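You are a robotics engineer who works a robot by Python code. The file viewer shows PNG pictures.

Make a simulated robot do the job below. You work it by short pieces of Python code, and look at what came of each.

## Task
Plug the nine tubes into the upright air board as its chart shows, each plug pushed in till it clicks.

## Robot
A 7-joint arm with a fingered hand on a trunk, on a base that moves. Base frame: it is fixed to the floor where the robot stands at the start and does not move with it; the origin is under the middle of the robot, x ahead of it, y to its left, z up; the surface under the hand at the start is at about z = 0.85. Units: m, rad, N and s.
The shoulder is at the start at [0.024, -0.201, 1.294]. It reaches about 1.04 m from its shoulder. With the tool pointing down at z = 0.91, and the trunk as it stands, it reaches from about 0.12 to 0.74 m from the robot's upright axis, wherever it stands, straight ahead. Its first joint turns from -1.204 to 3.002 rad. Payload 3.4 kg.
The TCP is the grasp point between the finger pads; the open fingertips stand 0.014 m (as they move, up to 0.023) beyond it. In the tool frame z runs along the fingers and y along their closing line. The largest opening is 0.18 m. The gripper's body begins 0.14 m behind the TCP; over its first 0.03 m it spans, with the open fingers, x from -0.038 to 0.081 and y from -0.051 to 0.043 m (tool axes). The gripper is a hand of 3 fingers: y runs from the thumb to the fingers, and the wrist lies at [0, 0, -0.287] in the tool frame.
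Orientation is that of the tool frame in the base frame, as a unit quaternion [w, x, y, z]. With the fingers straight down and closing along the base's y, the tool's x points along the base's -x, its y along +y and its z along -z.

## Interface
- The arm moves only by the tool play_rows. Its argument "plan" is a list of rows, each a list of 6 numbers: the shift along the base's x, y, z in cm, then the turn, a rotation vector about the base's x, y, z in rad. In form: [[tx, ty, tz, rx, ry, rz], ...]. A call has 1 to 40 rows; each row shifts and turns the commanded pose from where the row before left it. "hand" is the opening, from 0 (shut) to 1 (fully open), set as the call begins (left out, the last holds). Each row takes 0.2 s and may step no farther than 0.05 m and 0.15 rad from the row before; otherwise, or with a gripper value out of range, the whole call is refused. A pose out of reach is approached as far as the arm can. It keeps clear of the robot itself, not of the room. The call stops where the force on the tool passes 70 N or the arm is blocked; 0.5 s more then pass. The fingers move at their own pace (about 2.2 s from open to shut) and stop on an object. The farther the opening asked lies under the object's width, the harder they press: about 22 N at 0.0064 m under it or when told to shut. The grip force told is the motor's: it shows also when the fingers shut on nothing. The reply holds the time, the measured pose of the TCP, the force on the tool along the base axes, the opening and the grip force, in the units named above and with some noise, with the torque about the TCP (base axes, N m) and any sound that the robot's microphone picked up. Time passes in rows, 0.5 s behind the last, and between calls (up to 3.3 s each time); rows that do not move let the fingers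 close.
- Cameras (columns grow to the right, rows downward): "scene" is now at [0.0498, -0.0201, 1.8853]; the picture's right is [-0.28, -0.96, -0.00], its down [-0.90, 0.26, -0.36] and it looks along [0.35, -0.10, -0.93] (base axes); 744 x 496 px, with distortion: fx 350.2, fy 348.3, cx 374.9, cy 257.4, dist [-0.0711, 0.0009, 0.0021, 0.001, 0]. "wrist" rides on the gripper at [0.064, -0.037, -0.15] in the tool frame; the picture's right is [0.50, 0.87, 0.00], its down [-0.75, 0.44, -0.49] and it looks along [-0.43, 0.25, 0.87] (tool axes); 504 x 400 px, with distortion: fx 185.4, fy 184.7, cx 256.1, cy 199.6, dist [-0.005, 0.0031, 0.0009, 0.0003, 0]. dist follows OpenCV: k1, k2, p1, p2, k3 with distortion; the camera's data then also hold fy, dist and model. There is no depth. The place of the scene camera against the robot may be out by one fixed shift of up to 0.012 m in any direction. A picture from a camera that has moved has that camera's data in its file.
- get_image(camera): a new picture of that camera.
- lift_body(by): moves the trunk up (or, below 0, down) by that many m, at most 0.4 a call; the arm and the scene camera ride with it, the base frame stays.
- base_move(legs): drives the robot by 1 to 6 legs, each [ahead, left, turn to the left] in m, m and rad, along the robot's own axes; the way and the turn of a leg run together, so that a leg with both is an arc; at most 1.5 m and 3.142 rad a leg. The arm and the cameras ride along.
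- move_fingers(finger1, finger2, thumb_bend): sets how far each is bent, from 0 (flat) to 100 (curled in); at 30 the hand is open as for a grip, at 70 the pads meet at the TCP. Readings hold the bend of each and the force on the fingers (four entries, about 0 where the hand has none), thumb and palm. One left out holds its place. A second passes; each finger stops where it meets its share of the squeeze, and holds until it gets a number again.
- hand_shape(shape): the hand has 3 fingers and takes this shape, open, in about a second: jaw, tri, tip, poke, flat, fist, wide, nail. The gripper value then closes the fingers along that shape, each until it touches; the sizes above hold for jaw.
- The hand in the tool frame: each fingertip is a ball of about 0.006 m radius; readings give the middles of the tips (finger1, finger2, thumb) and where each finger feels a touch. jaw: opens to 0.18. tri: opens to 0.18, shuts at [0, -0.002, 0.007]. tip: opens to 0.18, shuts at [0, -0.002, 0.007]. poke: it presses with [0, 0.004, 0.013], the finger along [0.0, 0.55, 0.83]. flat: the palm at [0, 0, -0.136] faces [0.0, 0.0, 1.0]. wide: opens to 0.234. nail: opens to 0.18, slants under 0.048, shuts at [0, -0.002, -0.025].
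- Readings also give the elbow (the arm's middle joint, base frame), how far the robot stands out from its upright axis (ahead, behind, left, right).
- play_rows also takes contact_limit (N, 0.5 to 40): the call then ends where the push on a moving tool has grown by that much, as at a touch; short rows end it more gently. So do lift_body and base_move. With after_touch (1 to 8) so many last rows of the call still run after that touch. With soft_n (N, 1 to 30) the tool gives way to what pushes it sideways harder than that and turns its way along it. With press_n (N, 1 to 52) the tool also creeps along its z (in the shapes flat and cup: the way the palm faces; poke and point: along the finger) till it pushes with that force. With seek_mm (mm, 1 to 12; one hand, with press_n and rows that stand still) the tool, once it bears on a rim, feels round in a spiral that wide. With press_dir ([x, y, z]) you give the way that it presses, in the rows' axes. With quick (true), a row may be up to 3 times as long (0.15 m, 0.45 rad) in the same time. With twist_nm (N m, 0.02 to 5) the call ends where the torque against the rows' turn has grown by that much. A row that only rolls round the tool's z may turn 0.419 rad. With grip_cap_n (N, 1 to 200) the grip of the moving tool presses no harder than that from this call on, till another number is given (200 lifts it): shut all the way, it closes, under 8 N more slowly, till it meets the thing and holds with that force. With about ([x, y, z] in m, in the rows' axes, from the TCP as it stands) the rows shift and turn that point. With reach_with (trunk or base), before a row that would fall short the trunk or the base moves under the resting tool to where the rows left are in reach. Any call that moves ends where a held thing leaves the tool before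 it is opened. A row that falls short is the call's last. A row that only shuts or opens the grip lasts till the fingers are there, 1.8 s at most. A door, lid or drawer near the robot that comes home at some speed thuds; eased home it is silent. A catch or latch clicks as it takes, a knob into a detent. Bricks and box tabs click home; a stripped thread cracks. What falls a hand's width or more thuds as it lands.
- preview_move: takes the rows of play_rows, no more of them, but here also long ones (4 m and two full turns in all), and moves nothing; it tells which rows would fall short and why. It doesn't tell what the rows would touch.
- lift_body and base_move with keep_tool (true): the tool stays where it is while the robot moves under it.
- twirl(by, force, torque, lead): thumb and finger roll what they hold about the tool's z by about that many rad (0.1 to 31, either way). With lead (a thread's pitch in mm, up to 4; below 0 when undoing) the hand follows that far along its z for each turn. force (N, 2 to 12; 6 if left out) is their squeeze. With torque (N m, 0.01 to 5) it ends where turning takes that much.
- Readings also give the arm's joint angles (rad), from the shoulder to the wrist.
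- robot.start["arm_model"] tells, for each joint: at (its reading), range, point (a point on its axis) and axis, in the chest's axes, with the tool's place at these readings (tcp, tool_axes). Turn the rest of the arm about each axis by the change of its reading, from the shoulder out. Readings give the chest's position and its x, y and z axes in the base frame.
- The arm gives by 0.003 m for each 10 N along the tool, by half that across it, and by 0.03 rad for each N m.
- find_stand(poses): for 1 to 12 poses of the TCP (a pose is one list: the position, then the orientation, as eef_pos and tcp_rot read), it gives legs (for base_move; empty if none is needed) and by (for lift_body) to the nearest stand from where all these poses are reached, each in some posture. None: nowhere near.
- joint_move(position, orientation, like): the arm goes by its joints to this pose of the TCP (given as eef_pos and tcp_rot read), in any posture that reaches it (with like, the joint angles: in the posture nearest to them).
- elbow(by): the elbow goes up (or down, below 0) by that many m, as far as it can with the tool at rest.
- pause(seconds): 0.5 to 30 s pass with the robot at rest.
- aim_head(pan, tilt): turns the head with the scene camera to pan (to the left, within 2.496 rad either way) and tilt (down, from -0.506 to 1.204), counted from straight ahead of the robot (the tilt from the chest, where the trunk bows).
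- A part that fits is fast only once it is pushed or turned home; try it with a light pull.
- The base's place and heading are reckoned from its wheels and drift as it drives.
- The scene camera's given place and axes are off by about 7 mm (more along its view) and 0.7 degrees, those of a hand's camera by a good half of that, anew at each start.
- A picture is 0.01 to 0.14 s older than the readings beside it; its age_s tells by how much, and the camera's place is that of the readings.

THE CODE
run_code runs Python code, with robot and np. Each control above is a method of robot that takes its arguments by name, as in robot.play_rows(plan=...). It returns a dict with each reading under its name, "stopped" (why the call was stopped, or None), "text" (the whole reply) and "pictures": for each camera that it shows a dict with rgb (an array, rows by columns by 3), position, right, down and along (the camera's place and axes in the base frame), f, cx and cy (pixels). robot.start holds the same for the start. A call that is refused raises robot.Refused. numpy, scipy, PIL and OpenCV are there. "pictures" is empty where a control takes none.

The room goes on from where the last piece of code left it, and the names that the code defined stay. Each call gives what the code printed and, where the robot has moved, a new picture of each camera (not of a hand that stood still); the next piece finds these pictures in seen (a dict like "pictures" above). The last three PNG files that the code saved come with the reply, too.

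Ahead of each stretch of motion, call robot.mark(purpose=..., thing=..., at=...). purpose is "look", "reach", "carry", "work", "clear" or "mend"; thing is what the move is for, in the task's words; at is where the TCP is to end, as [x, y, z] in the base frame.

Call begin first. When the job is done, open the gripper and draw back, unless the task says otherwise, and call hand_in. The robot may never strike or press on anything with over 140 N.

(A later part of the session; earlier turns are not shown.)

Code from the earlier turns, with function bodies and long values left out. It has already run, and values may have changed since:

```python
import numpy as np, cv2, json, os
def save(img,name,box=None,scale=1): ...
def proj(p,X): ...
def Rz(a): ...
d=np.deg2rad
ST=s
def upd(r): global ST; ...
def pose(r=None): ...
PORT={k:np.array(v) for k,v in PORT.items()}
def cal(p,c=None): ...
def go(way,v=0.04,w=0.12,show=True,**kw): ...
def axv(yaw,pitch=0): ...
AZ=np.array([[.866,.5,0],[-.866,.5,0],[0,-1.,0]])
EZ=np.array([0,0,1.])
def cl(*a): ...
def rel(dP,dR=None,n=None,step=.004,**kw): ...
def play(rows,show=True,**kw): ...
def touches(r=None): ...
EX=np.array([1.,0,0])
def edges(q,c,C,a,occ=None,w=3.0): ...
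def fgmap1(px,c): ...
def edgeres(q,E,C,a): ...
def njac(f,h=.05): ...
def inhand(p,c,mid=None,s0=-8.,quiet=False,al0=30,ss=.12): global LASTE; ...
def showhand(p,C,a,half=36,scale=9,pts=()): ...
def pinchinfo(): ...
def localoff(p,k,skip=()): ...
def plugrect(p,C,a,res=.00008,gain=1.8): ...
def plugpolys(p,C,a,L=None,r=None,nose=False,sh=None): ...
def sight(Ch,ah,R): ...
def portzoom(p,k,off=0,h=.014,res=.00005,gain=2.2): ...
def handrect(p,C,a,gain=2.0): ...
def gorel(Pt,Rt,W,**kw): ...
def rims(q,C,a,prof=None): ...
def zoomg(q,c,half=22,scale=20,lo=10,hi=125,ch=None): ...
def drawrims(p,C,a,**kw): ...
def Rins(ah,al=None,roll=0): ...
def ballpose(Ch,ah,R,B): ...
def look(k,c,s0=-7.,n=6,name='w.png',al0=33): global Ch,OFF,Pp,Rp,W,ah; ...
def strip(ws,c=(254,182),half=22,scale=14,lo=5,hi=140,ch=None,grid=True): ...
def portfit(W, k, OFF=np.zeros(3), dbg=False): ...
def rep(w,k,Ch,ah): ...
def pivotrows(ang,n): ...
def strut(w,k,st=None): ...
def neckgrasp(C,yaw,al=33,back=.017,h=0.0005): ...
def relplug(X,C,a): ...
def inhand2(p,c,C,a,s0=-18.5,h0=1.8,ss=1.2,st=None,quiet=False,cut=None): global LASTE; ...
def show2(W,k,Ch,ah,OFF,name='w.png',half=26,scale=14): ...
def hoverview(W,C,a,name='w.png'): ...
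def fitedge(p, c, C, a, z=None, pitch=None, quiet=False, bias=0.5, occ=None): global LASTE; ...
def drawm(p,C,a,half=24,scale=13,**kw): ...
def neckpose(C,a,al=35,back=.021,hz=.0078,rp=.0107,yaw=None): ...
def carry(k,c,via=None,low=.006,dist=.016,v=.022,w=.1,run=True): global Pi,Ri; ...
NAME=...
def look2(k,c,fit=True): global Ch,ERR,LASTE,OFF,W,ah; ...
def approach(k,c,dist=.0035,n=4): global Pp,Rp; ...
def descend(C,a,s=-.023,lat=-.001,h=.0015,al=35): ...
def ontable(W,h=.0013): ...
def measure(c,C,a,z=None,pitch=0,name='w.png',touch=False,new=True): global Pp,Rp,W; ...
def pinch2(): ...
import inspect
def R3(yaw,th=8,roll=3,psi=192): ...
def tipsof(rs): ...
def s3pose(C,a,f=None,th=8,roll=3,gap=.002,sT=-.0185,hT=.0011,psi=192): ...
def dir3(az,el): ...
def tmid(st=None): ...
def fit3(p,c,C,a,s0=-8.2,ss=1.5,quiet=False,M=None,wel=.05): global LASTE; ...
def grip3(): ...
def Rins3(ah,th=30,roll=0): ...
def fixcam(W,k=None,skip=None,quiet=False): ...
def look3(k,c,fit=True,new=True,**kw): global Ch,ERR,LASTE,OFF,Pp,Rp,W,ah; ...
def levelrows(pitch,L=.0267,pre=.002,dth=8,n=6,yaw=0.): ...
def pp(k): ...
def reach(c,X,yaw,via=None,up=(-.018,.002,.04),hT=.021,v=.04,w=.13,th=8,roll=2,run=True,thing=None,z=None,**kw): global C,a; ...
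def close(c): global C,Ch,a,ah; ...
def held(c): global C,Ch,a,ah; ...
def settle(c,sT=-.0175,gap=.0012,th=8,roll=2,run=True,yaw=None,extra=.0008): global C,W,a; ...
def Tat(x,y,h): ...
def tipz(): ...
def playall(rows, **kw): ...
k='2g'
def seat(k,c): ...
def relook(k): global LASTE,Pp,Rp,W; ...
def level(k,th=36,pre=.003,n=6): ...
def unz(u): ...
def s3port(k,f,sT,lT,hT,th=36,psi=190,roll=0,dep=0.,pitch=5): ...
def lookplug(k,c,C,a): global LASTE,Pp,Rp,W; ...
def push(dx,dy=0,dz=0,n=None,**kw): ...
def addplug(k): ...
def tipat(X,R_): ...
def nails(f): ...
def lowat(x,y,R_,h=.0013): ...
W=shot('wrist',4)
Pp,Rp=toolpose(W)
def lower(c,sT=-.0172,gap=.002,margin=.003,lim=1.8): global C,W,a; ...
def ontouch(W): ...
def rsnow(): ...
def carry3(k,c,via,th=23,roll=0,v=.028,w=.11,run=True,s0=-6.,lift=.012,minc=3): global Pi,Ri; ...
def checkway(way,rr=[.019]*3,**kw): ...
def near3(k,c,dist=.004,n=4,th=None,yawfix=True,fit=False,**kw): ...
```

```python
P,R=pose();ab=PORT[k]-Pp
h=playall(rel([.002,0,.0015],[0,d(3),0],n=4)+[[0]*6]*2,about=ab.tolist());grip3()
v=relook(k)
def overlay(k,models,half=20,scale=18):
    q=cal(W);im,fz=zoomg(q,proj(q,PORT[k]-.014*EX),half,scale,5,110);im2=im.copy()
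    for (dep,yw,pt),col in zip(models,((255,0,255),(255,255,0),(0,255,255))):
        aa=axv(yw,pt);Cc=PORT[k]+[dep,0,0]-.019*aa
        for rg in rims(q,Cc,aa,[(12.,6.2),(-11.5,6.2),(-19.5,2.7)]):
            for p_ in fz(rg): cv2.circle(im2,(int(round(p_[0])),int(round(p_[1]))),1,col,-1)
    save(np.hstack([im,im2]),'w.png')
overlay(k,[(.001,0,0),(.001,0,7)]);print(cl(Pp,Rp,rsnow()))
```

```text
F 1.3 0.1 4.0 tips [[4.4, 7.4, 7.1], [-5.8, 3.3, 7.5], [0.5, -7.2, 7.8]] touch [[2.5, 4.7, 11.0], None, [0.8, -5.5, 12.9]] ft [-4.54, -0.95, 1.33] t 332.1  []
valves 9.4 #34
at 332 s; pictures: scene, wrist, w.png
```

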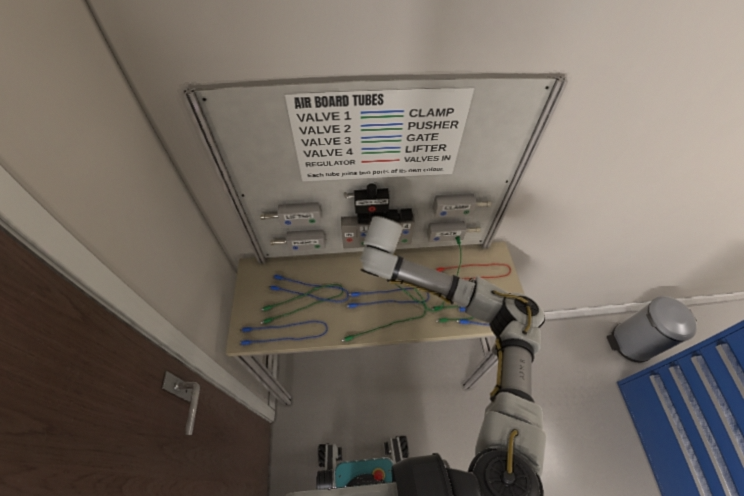

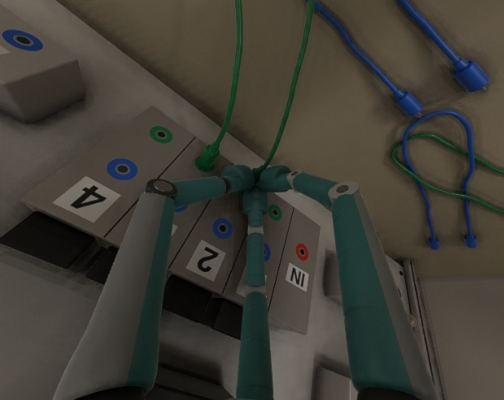

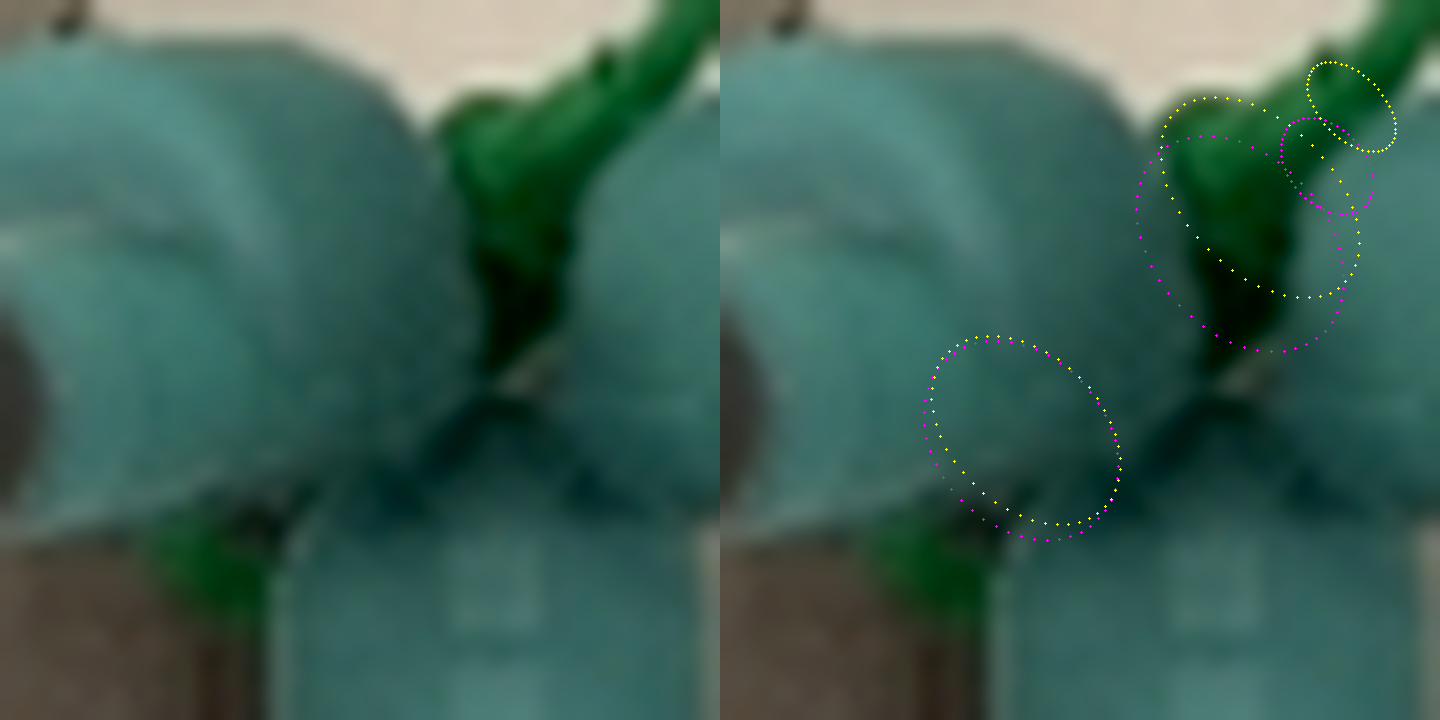

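```python
robot.mark(purpose='mend',thing='plug hanging in port '+NAME[k]+': grip again',at=(PORT[k]+[-.03,.0,.03]).round(3).tolist())
play(rel([-.002,0,.007],n=3),show=False);grip3()
P,R=pose();Rt=R3(0,24,0,210);Pt=PORT[k]+[-.034,0,.026]-Rt@[-.006,-.0035,.007]
print((Pt-P)*1e3,cl(Pt,Rt,[.02]*3))
go([(Pt,Rt)],v=.01,show=False,hand=.13);grip3()
r=upd(robot.move_fingers(finger1=100,finger2=63,thumb_bend=63));grip3();print(r['bend'])
C,a=lookplug(k,'g',PORT[k]-.019*axv(0,7),axv(0,7))
```

```text
F 3.5 0.0 0.0 tips [[7.1, 4.9, 8.4], [-7.4, 4.0, 8.2], [0.5, -2.9, 5.4]] touch [[8.0, 2.6, 15.1], None, None] ft [0.3, 1.1, 3.0] t 332.8 stopped in row 1: the held thing left the tool; the commanded pose is now the measured one []
[-16.804   -3.1879  15.4248] p3g 23.2 #42
  F 0.0 0.0 0.1 tips [[15.7, 9.7, 6.6], [-14.9, 9.6, 6.2], [0.4, -16.6, 6.9]] touch [None, None, None] ft [0.0, -0.3, -0.2] t 334.6  []
  F 0.0 0.0 0.0 tips [[-32.5, -19.7, -22.6], [-20.1, 10.6, 6.3], [0.3, -22.3, 6.7]] touch [None, None, None] ft [0.12, 0.06, -0.32] t 335.9  []
[86.0, 63.0, 63.0]
portfit n 31 r 9.33 rms 0.23
fixcam ['Ir', '1b', '4b', '4g', '2g'] [-0.96  1.69  0.76  0.17 -0.09  0.04] res px 0.12
in port: dep,yaw,pitch [ 0.4  5.7 10.   0.3] n 46 tips rel [[12.4, 1.7, 65.4], [-3.6, 22.7, 30.6], [-8.4, -15.7, 30.7]]
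at 336 s; pictures: scene, wrist, w.png
```

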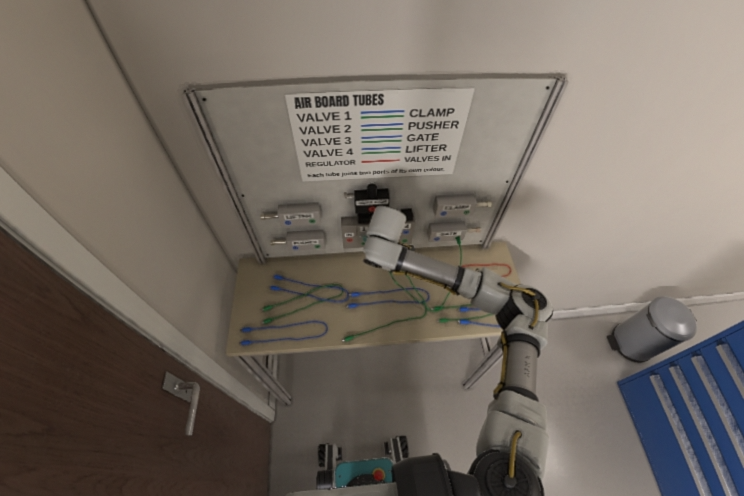

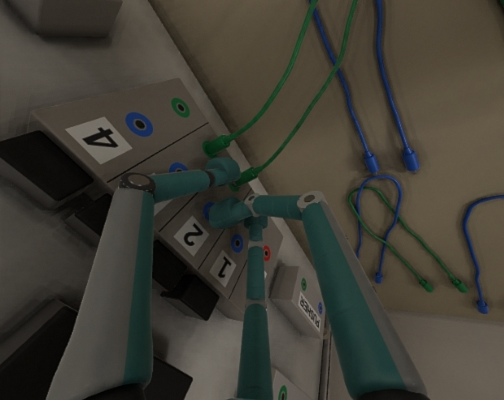

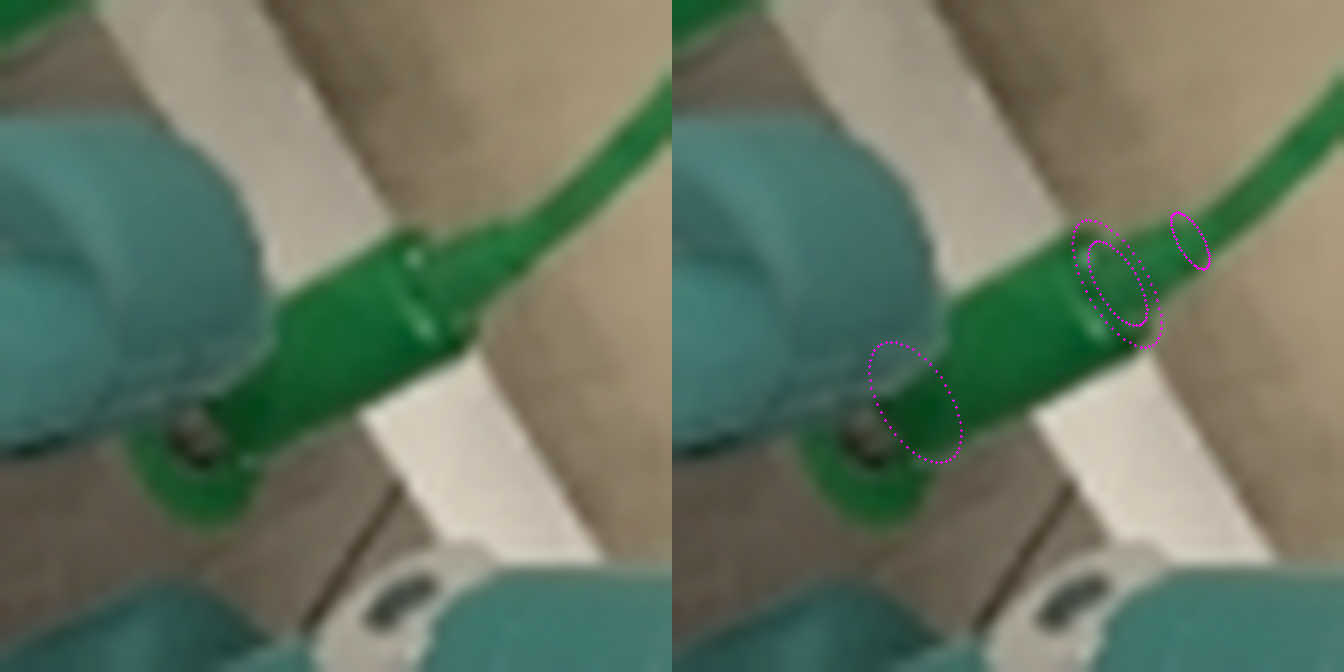

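```python
r=upd(robot.move_fingers(finger1=100));grip3();print(r['bend'])
C,a=lookplug(k,'g',C,a)
```

```text
F 0.1 0.1 0.1 tips [[-38.2, -21.9, -52.7], [-20.1, 10.6, 6.3], [0.3, -22.3, 6.7]] touch [None, None, None] ft [0.16, 0.01, -0.21] t 337.4  []
[95.0, 63.0, 63.0]
portfit n 32 r 9.32 rms 0.23
fixcam ['Ir', '2b', '4b', '4g', '2g'] [-0.83  1.78  0.67  0.13 -0.07  0.01] res px 0.11
in port: dep,yaw,pitch [ 0.6  5.9 10.1  0.3] n 47 tips rel [[11.2, 3.4, 95.9], [-3.5, 22.6, 30.5], [-8.5, -15.7, 30.7]]
at 337 s; pictures: scene, wrist, w.png
```

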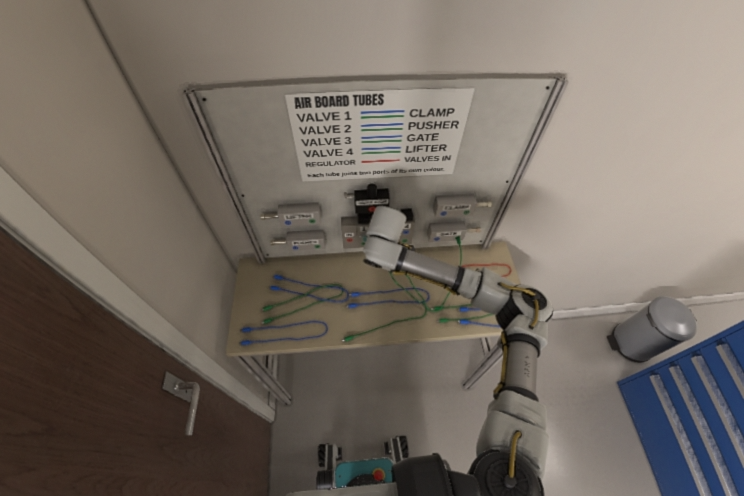

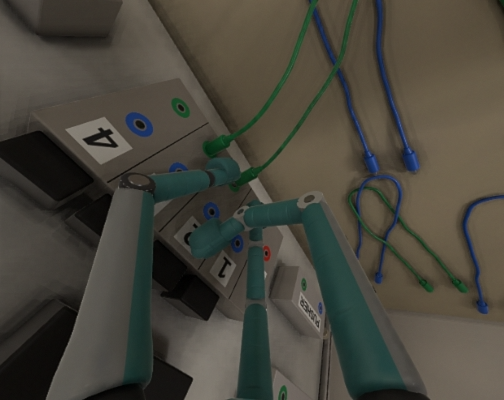

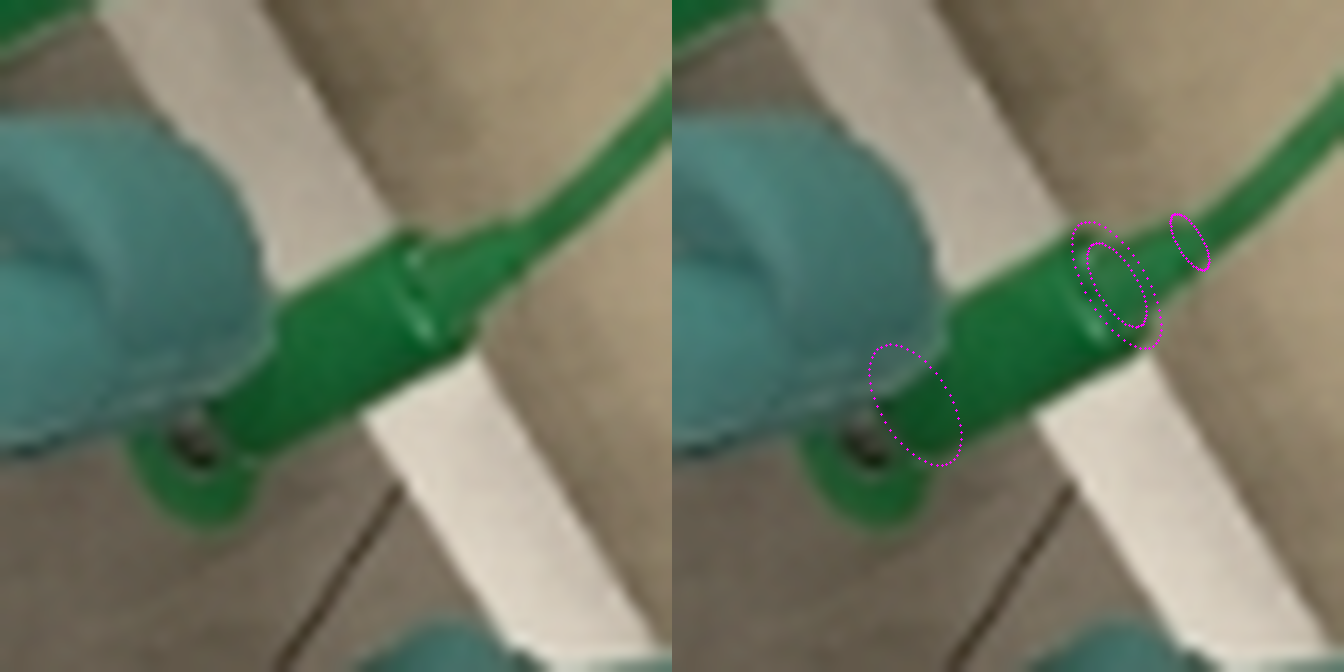

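```python
MIDB=np.array([-.0053,-.0031,.007])
def handpts(rs):
    out=[]
    for i,(u,r) in enumerate(zip(AZ,rs)):
        J=[(r,.007,.0065),(r+.018,-.021,.008),(.053+.5*r,-.070,.012),(.038,-.14,.014)]
        if r<-.02: J=[(-.044,-.064,.009),(-.02,-.040,.009),(.034,-.066,.012),(.038,-.14,.014)]
        for A,B in zip(J[:-1],J[1:]):
            for t in np.linspace(0,1,7):
                a=np.array(A)*(1-t)+np.array(B)*t;out.append([*(u*a[0]+EZ*a[1]),a[2]])
    for z in (-.15,-.17,-.19): 
        for u in AZ: out.append([*(u*.03+EZ*z),.024])
    out.append([.066,-.038,-.16,.02])
    for z,r in ((-.21,.04),(-.25,.045),(-.287,.07)): out.append([0,0,z,r])
    return np.array(out)
aa=axv(4.5,8.5);Cc=PORT[k]+[.0006,0,0]-.019*aa
Rt=Rz(d(2))@Rp;Pt=Cc-.0065*aa+[0,0,-.0003]-Rt@MIDB
print((Pt-Pp)*1e3,cl(Pt,Rt,rsnow()),cl(Pt+[.012,0,.003],Rt,[-.04,.012,.012]))
dP=Pt-Pp
play(rel(dP*[.6,1,.6],[0,0,d(2)],n=3)+rel(dP*[.4,0,.4],n=3),show=False);grip3()
C,a=lookplug(k,'g',C,a);print(relplug(Pp+Rp@MIDB,C,a))
```

```text
[  9.7134  -2.6969 -27.1289] p3g 4.2 #45 valves -3.2 #0
  F 0.0 0.1 0.0 tips [[-38.6, -21.9, -70.0], [-20.1, 10.6, 6.3], [0.3, -22.3, 6.7]] touch [None, None, None] ft [-0.7, -0.4, 0.5] t 339.1  []
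portfit n 44 r 9.28 rms 0.32
fixcam ['1b', '4b', '4g', '2g'] [-0.07  1.87  1.7   0.13 -0.12  0.11] res px 0.17
in port: dep,yaw,pitch [0.7 5.3 9.8 0.4] n 58 tips rel [[10.7, 1.1, 85.6], [-0.6, 19.8, 3.5], [-3.9, -18.8, 3.2]]
[-7.3  0.8  1.5]
at 339 s; pictures: scene, wrist, w.png
```

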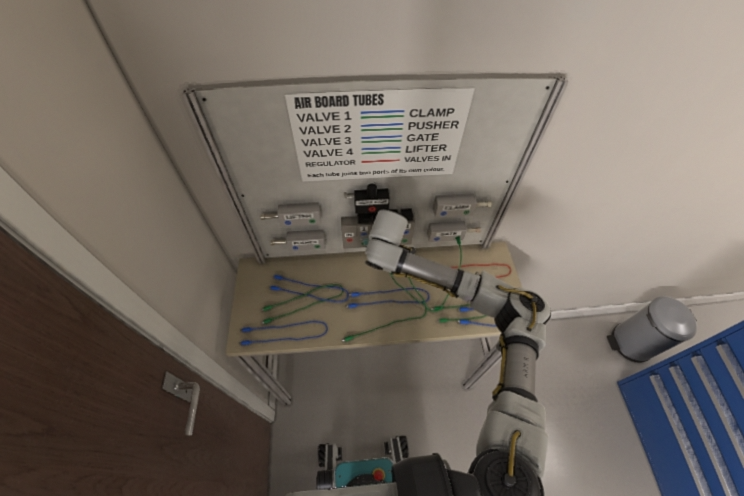

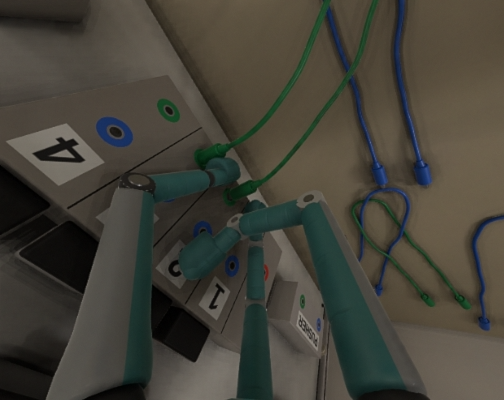

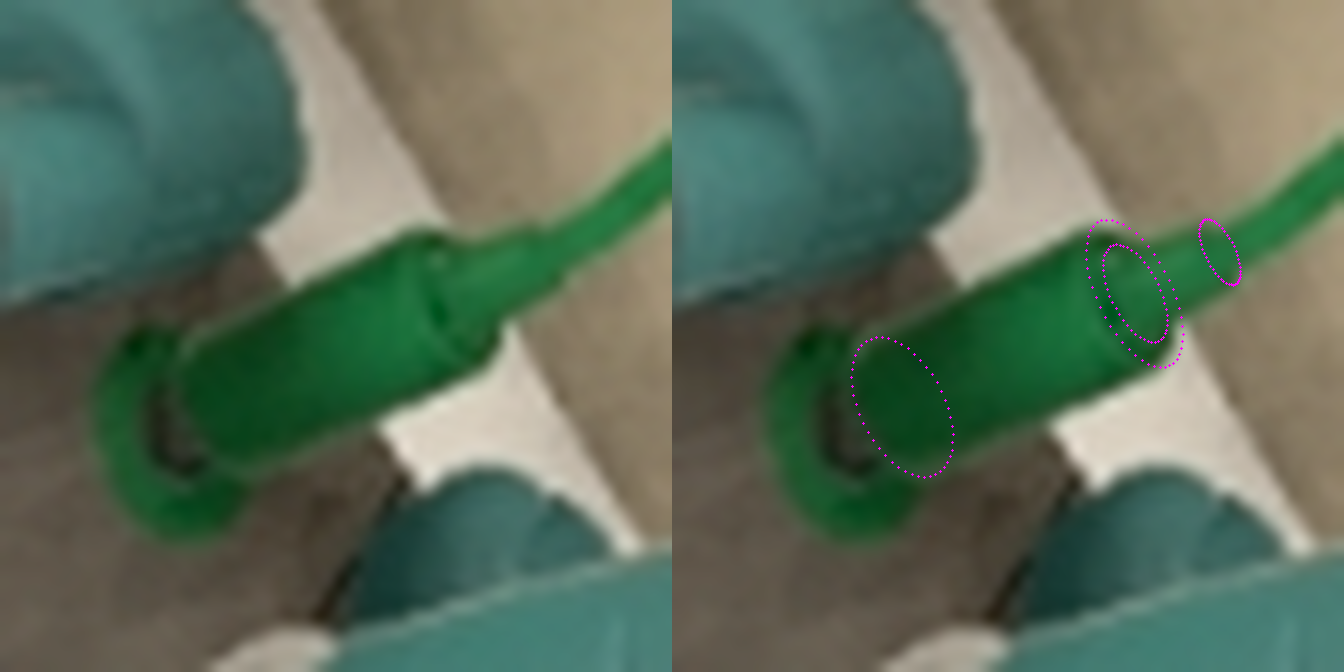

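```python
src=inspect.getsource(handpts).replace('(-.044,-.064,.009)','(-.0445,-.070,.009)');exec(src)
play(rel([.0005,0,-.0012],[0,-d(4),0],n=2),about=(Rp@MIDB).tolist(),show=False)
r=upd(robot.move_fingers(finger2=68,thumb_bend=68));grip3()
C,a=lookplug(k,'g',C,a);t=touches();print([None if x is None else relplug(Pp+x@Rp.T,C,a).tolist() for x in t])
```

```text
F 0.0 7.1 7.1 tips [[-38.6, -21.9, -70.0], [-10.3, 6.4, 7.4], [0.7, -11.2, 6.9]] touch [None, [-8.4, 4.2, 8.4], [-1.7, -7.8, 7.1]] ft [0.49, -0.14, 0.17] t 341.3  []
portfit n 32 r 9.33 rms 0.30
fixcam ['1b', '4b', '4g', '2g'] [ 0.78  1.13  0.69  0.07 -0.11  0.03] res px 0.11
in port: dep,yaw,pitch [-0.1  1.8  9.5  0.1] n 21 tips rel [[5.7, 0.3, 84.7], [-6.4, 10.6, -1.0], [-7.2, -10.1, -0.7]]
[None, [-6.6, 7.8, -2.1], [-6.8, -6.0, -0.8]]
at 341 s; pictures: scene, wrist, w.png
```

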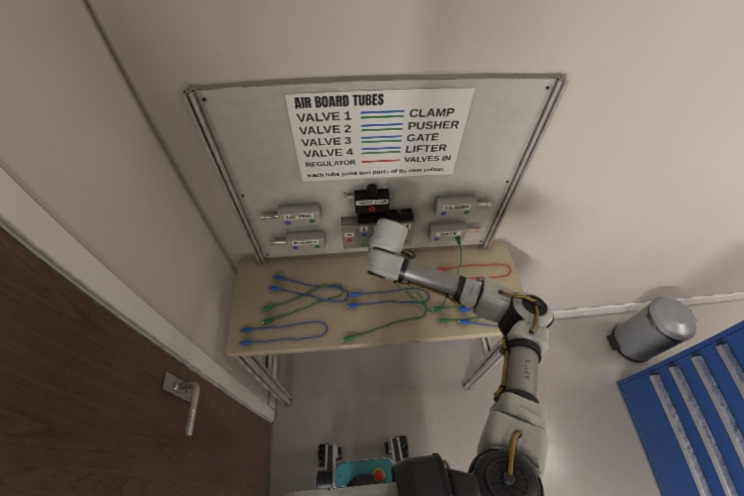

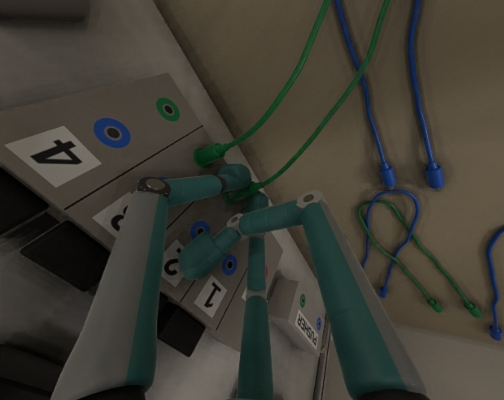

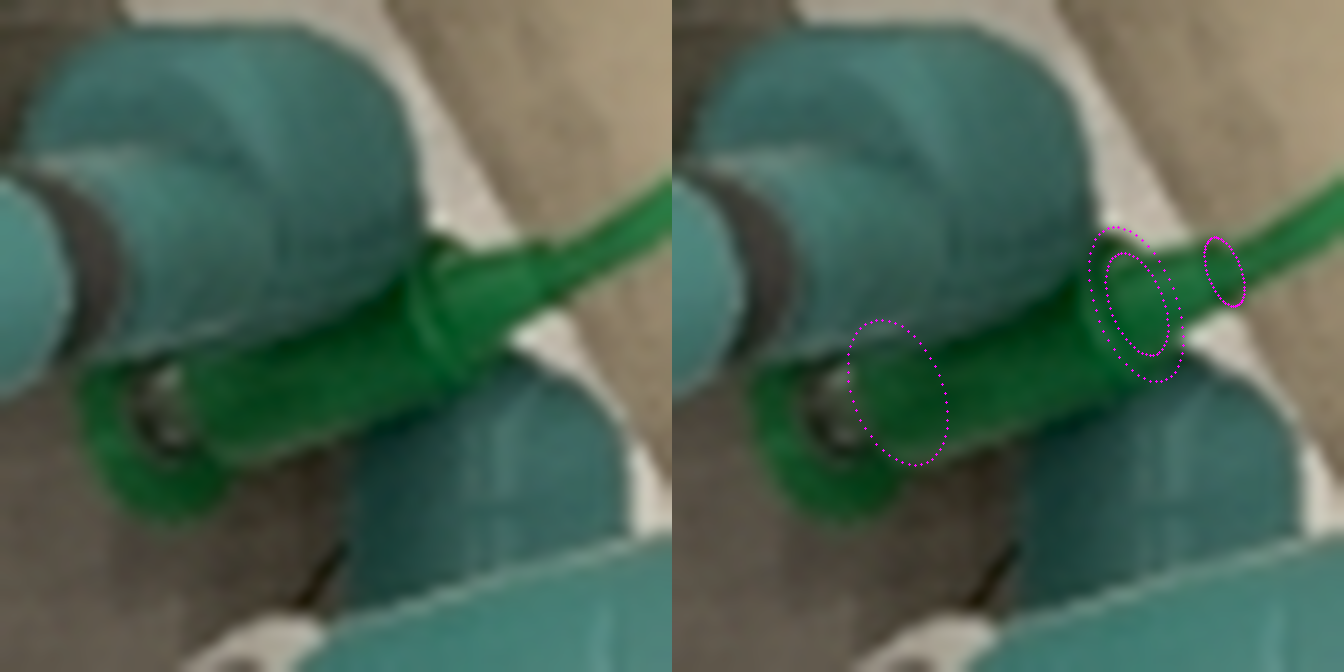

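```python
v=pp(k)
robot.mark(purpose='work',thing='plug into port '+NAME[k],at=(pose()[0]+[.012,0,.004]).round(3).tolist())
h=push(.003,v[1],v[2],n=3)
r=upd(robot.move_fingers(finger2=70,thumb_bend=70));grip3()
v=relook(k);overlay(k,[(.0,0,0),(.003,0,0)],half=22,scale=16)
```

```text
port - pinch [25.2 -0.1  5.6] tilt 27.9
  F 0.0 7.4 8.1 tips [[-38.6, -21.9, -70.0], [-7.5, 9.4, 8.0], [-0.3, -10.3, 5.3]] touch [None, [-6.6, 5.5, 6.3], [-1.6, -7.0, 6.8]] ft [-3.76, -1.33, -0.9] t 342.4  []
  F 0.0 12.0 12.2 tips [[-38.6, -21.9, -70.0], [-9.3, 7.6, 9.9], [-0.6, -8.5, 9.5]] touch [None, [-7.7, 5.4, 10.3], [-1.9, -6.6, 8.9]] ft [-4.91, -0.98, -0.77] t 343.4  []
  port - pinch [23.4  0.   2.4] tilt 27.7
at 343 s; pictures: scene, wrist, w.png
```

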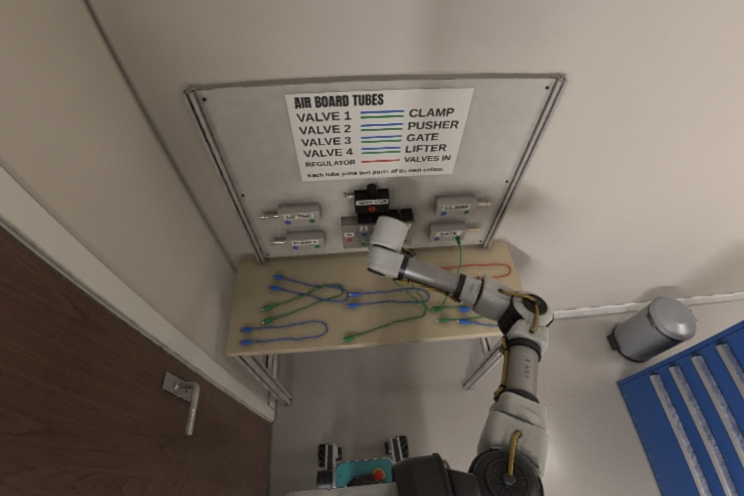

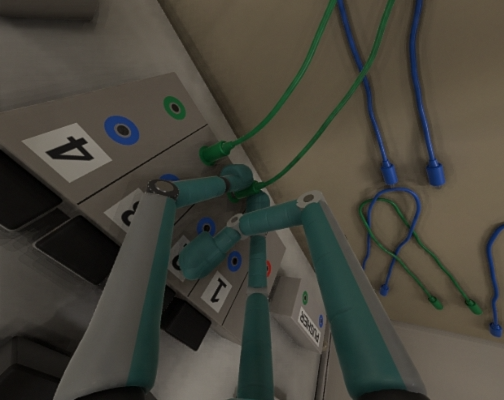

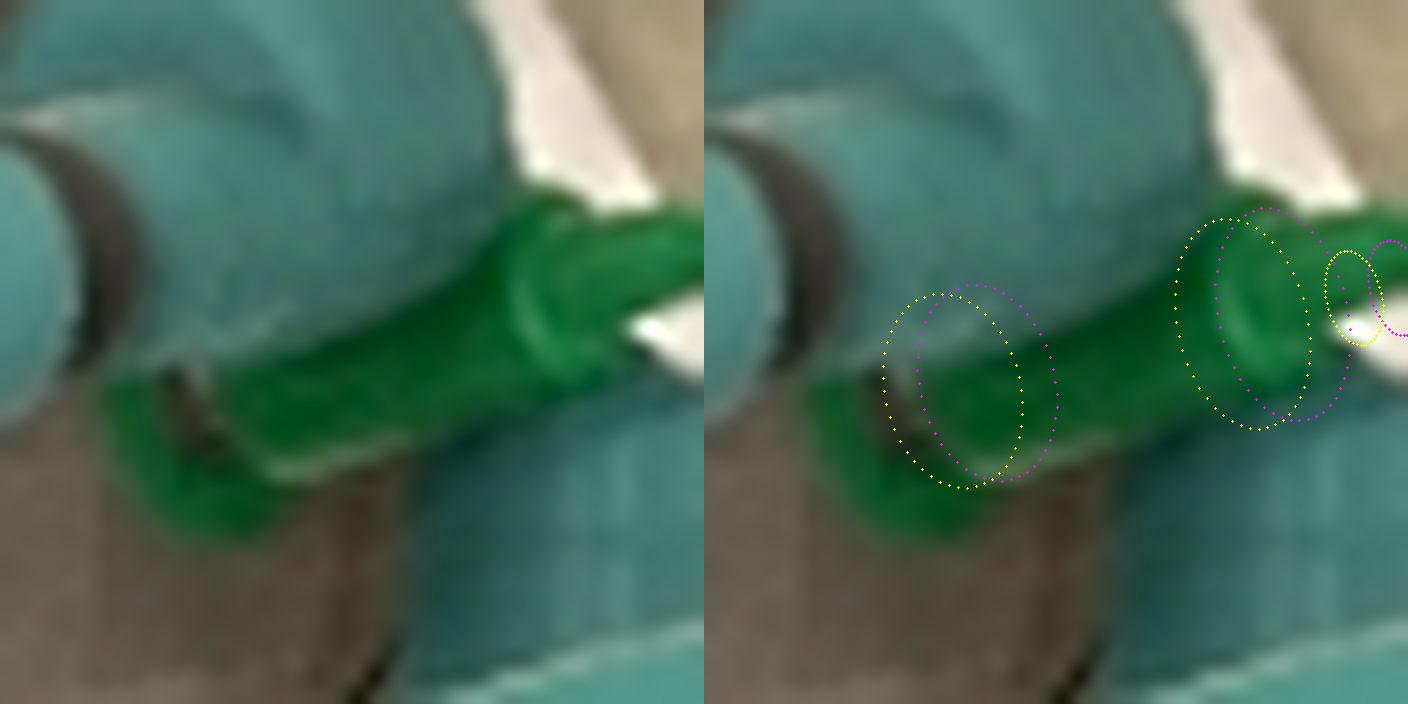

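```python
r=upd(robot.move_fingers(finger2=71.5,thumb_bend=71.5));grip3()
h=push(.004,0,.002,n=3)
v=relook(k);overlay(k,[(.0,0,0),(.003,0,0)],half=22,scale=16)
```

```text
F 0.0 7.3 8.4 tips [[-38.6, -21.9, -70.0], [-11.9, 13.7, 10.2], [-0.2, -2.1, 4.9]] touch [None, [-9.9, 11.0, 8.7], [-1.0, 0.5, 6.7]] ft [-1.63, -0.58, -0.83] t 344.5  []
  F 0.0 7.6 10.2 tips [[-38.6, -21.9, -70.0], [-12.1, 16.4, 10.2], [0.1, -0.9, 6.2]] touch [None, [-9.1, 12.1, 8.7], [-2.3, 1.6, 6.7]] ft [-2.72, -2.11, -1.14] t 345.5  []
  port - pinch [23.1 -5.5  0.3] tilt 27.7
at 346 s; pictures: scene, wrist, w.png
```

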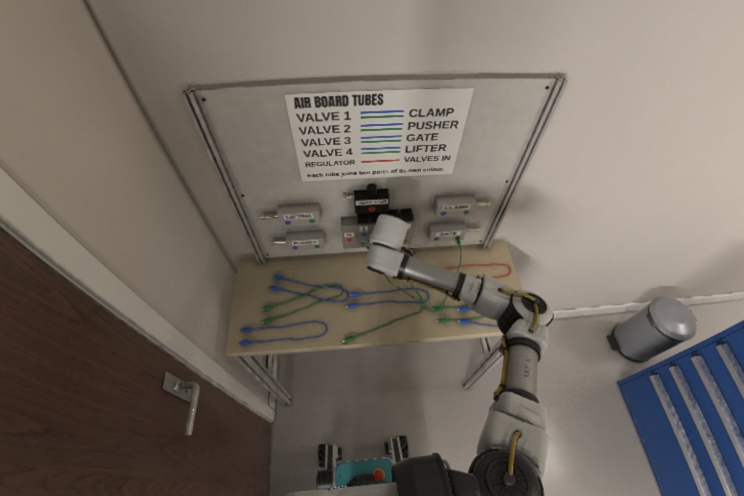

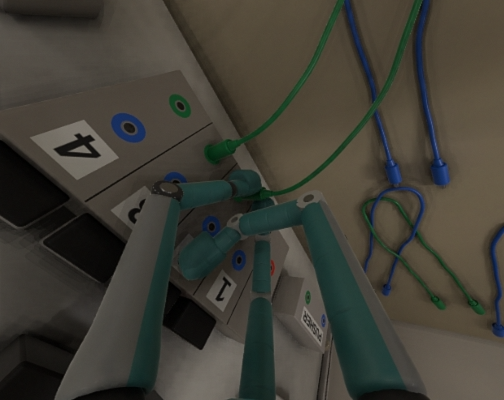

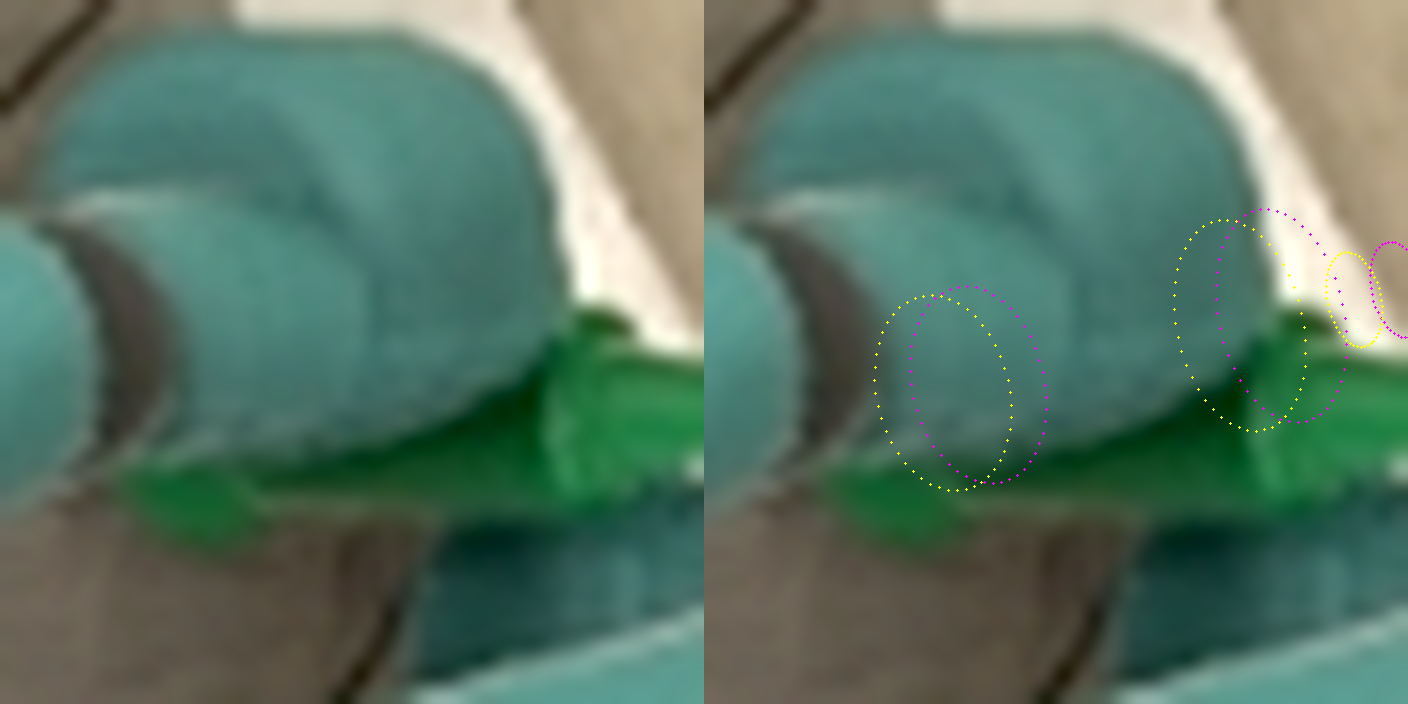

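```python
print(ST['text']);print(robot.start['text'][:3000])
```

```text
t: 345.5
eef_pos: [0.5622, 0.0158, 0.9809]
tcp_rot: [0.232, -0.268, 0.933, -0.06]
ft_force: [-2.1, -1.5, -1.3]
mean force: [-2.72, -2.11, -1.14]
moment: [-0.03, 0.05, 0.02]
finger_gap: 0.0722
grip_force: 8.8
shape: fingers
bend: [100.0, 64.0, 71.0]
finger forces: [0.0, 7.6, 0.0, 0.0, 10.2, 0.0]
fingertips: [[-0.0386, -0.0219, -0.07], [-0.0121, 0.0164, 0.0102], [0.0001, -0.0009, 0.0062]]
touch: [-, [-0.0091, 0.0121, 0.0087], [-0.0023, 0.0016, 0.0067]]
joint angles: [1.26, 0.581, -1.367, 1.754, 0.869, -1.424, -0.977]
elbow: [0.1928, -0.2676, 1.1972]
joints allow a turn about the tool's z of: [5.061, -2.269]
trunk travel left (down, up): [-0.402, 0.141]
robot x, y, heading: [-0.1543, 0.1207, 0.002]
stands out: [0.732, 0.277, 0.264, 0.466]
chest position: [-0.1451, 0.1159, 1.2957]
chest axes: [[0.9998, 0.0014, -0.0175], [-0.0013, 1.0, 0.0042], [0.0175, -0.0042, 0.9998]]
head pan, tilt: [-0.099, 0.979]
t: 0.0
eef_pos: [0.5099, 0.1233, 1.3637]
tcp_rot: [-0.001, 0.0, 1.0, 0.001]
ft_force: [-0.2, -0.3, -0.4]
moment: [-0.03, 0.0, -0.02]
finger_gap: 0.1799
grip_force: 0.0
shape: jaw
bend: [30.0, 30.0, 30.0]
finger forces: [0.0, 0.0, 0.0, 0.0, 0.1, 0.1]
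fingertips: [[0.0825, 0.0484, 0.0069], [-0.0829, 0.0487, 0.0071], [0.0001, -0.0961, 0.0078]]
joint angles: [2.093, -0.002, -1.251, 1.218, 1.979, -2.009, -0.175]
elbow: [0.3542, -0.1738, 1.4927]
trunk travel left (down, up): [-0.4, 0.142]
robot x, y, heading: [0.0012, 0.0015, -0.003]
stands out: [0.602, 0.255, 0.238, 0.269]
chest position: [0.0089, -0.0026, 1.2927]
chest axes: [[0.9998, 0.0, -0.018], [0.0, 1.0, 0.0014], [0.018, -0.0014, 0.9998]]
head pan, tilt: [-0.279, 1.201]
at 346 s; pictures: none, as the robot has not moved
```

```python
h=push(.003,-.0055,0,n=4)
v=relook(k);overlay(k,[(.0,0,0),(.003,0,0)],half=22,scale=16)
```

```text
F 0.0 8.6 8.5 tips [[-38.6, -21.9, -70.0], [-11.1, 17.4, 10.3], [-0.3, 2.0, 5.0]] touch [None, [-9.2, 14.6, 9.3], [-1.4, 5.2, 5.3]] ft [-5.28, 0.63, -0.59] t 346.8  []
  port - pinch [23.  -5.2  0.7] tilt 27.7
at 347 s; pictures: scene, wrist, w.png
```

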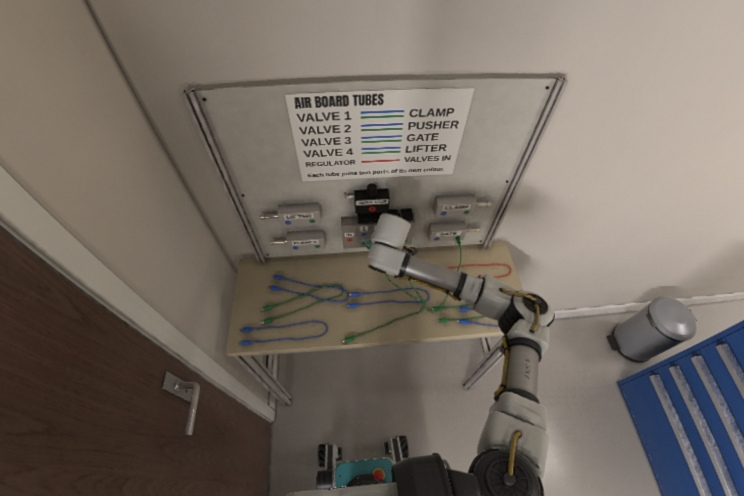

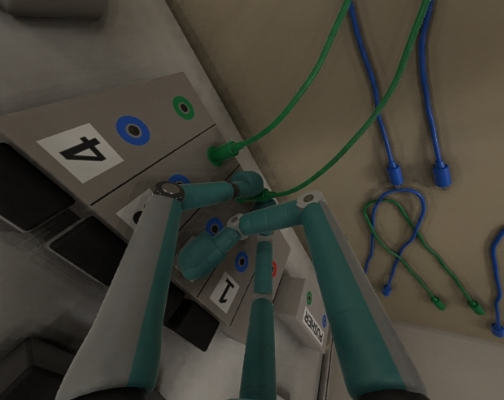

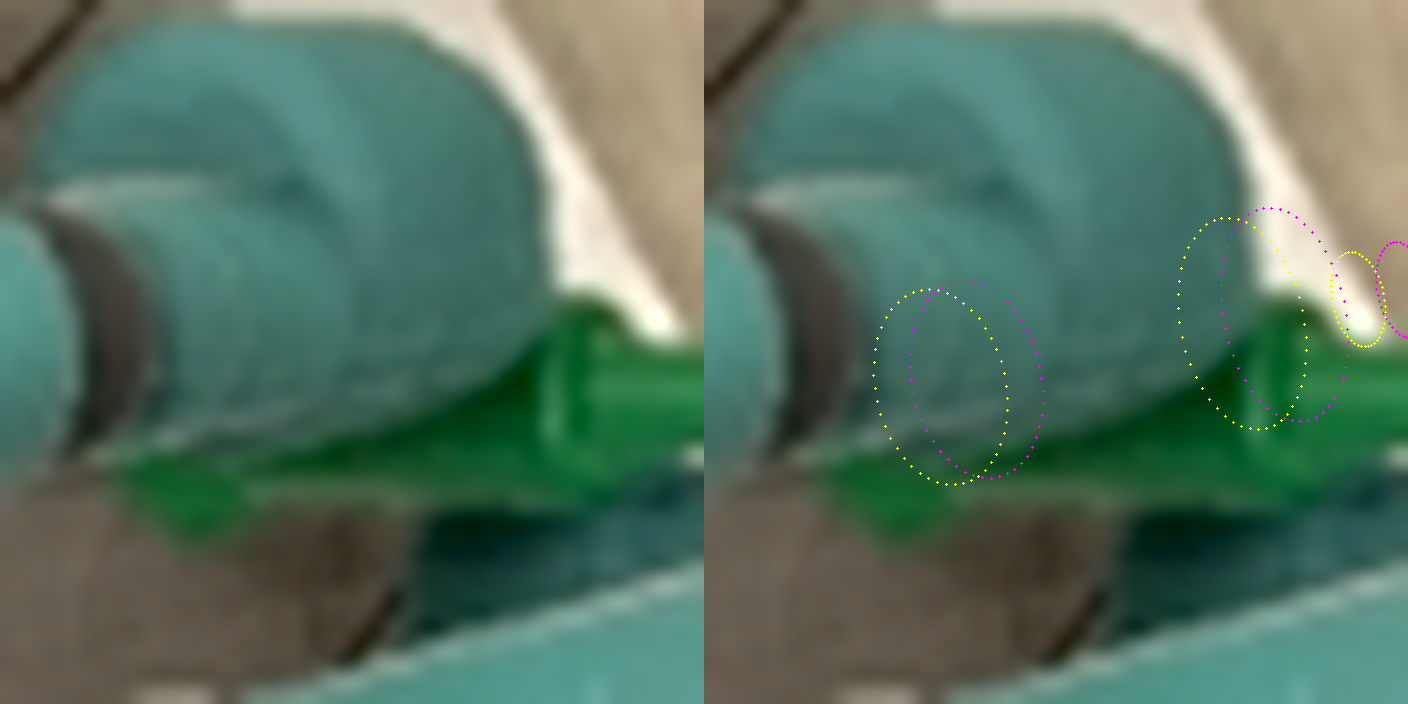

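```python
h=push(-.0005,-.006,.0005,n=4)
v=relook(k);overlay(k,[(.0,0,0),(.003,0,0)],half=22,scale=16)
```

```text
F 0.0 9.0 6.9 tips [[-38.6, -21.9, -70.0], [-10.1, 18.4, 9.1], [-0.3, 2.0, 5.0]] touch [None, [-7.2, 16.1, 7.6], [-2.0, 4.5, 6.4]] ft [-3.7, 1.7, -0.71] t 348.1  []
  port - pinch [23.6  0.2 -0.1] tilt 27.8
at 348 s; pictures: scene, wrist, w.png
```

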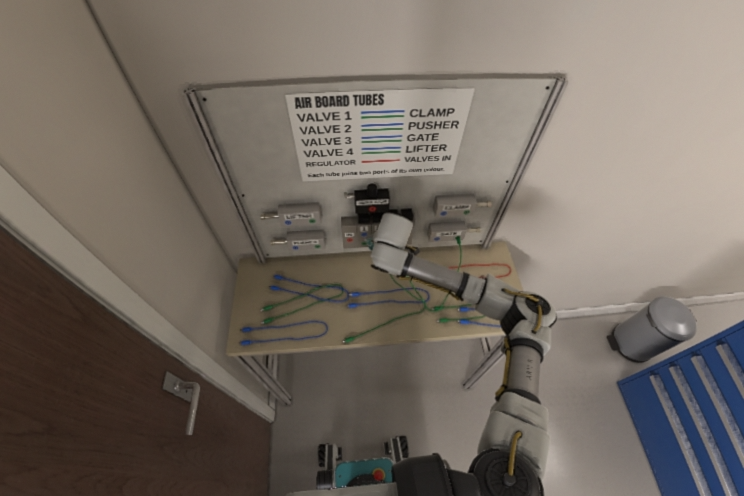

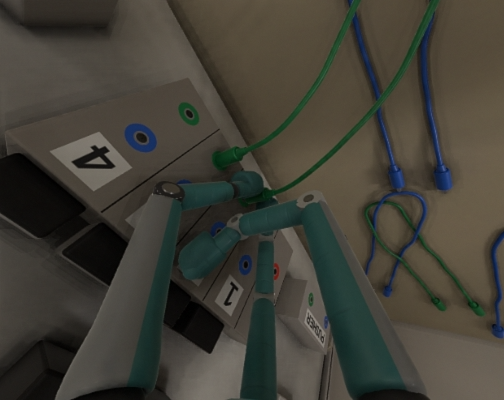

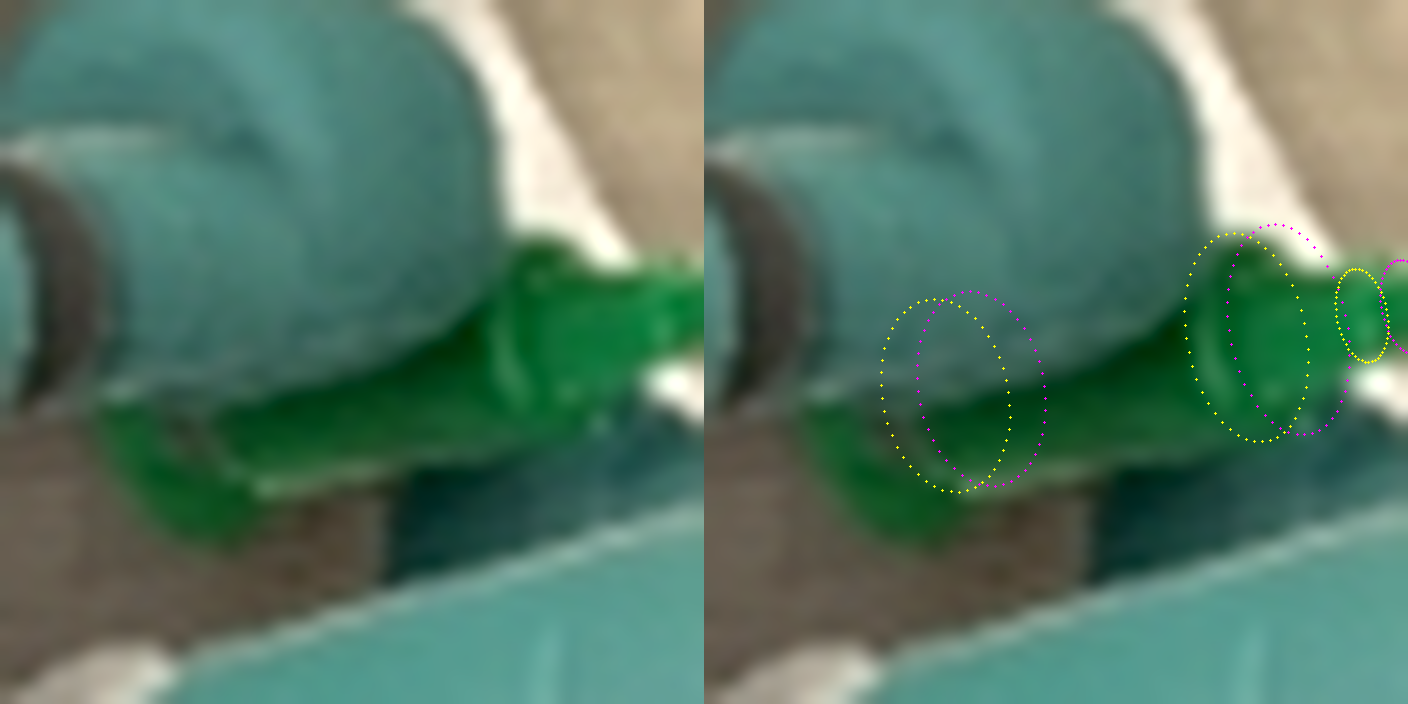

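```python
h=push(-.001,0,-.0035,n=3)
r=upd(robot.move_fingers(finger2=61,thumb_bend=66));grip3();print(r['bend'])
C,a=lookplug(k,'g',PORT[k]-.019*axv(0,7),axv(0,7))
```

```text
F 0.1 8.5 7.1 tips [[-38.6, -21.9, -70.0], [-10.1, 18.4, 9.1], [-0.3, 2.0, 5.0]] touch [None, [-8.6, 16.3, 7.9], [-1.5, 4.7, 5.8]] ft [-2.1, 1.41, -0.06] t 349.2  []
  F 0.0 1.4 0.0 tips [[-38.6, -21.9, -70.0], [-24.5, 12.6, 8.2], [-0.1, -15.0, 7.0]] touch [None, [-20.5, 9.0, 9.8], None] ft [-0.43, 0.59, 0.04] t 350.6  []
[100.0, 61.0, 66.0]
portfit n 34 r 9.31 rms 0.40
fixcam ['Ir', '4b', '4g', '2g'] [-0.94  2.14  2.12  0.22 -0.03  0.06] res px 0.06
in port: dep,yaw,pitch [0.7 4.5 3.7 0.3] n 46 tips rel [[4.7, -11.0, 86.9], [10.9, 11.4, 3.4], [2.2, -24.3, 1.6]]
at 351 s; pictures: scene, wrist, w.png
```

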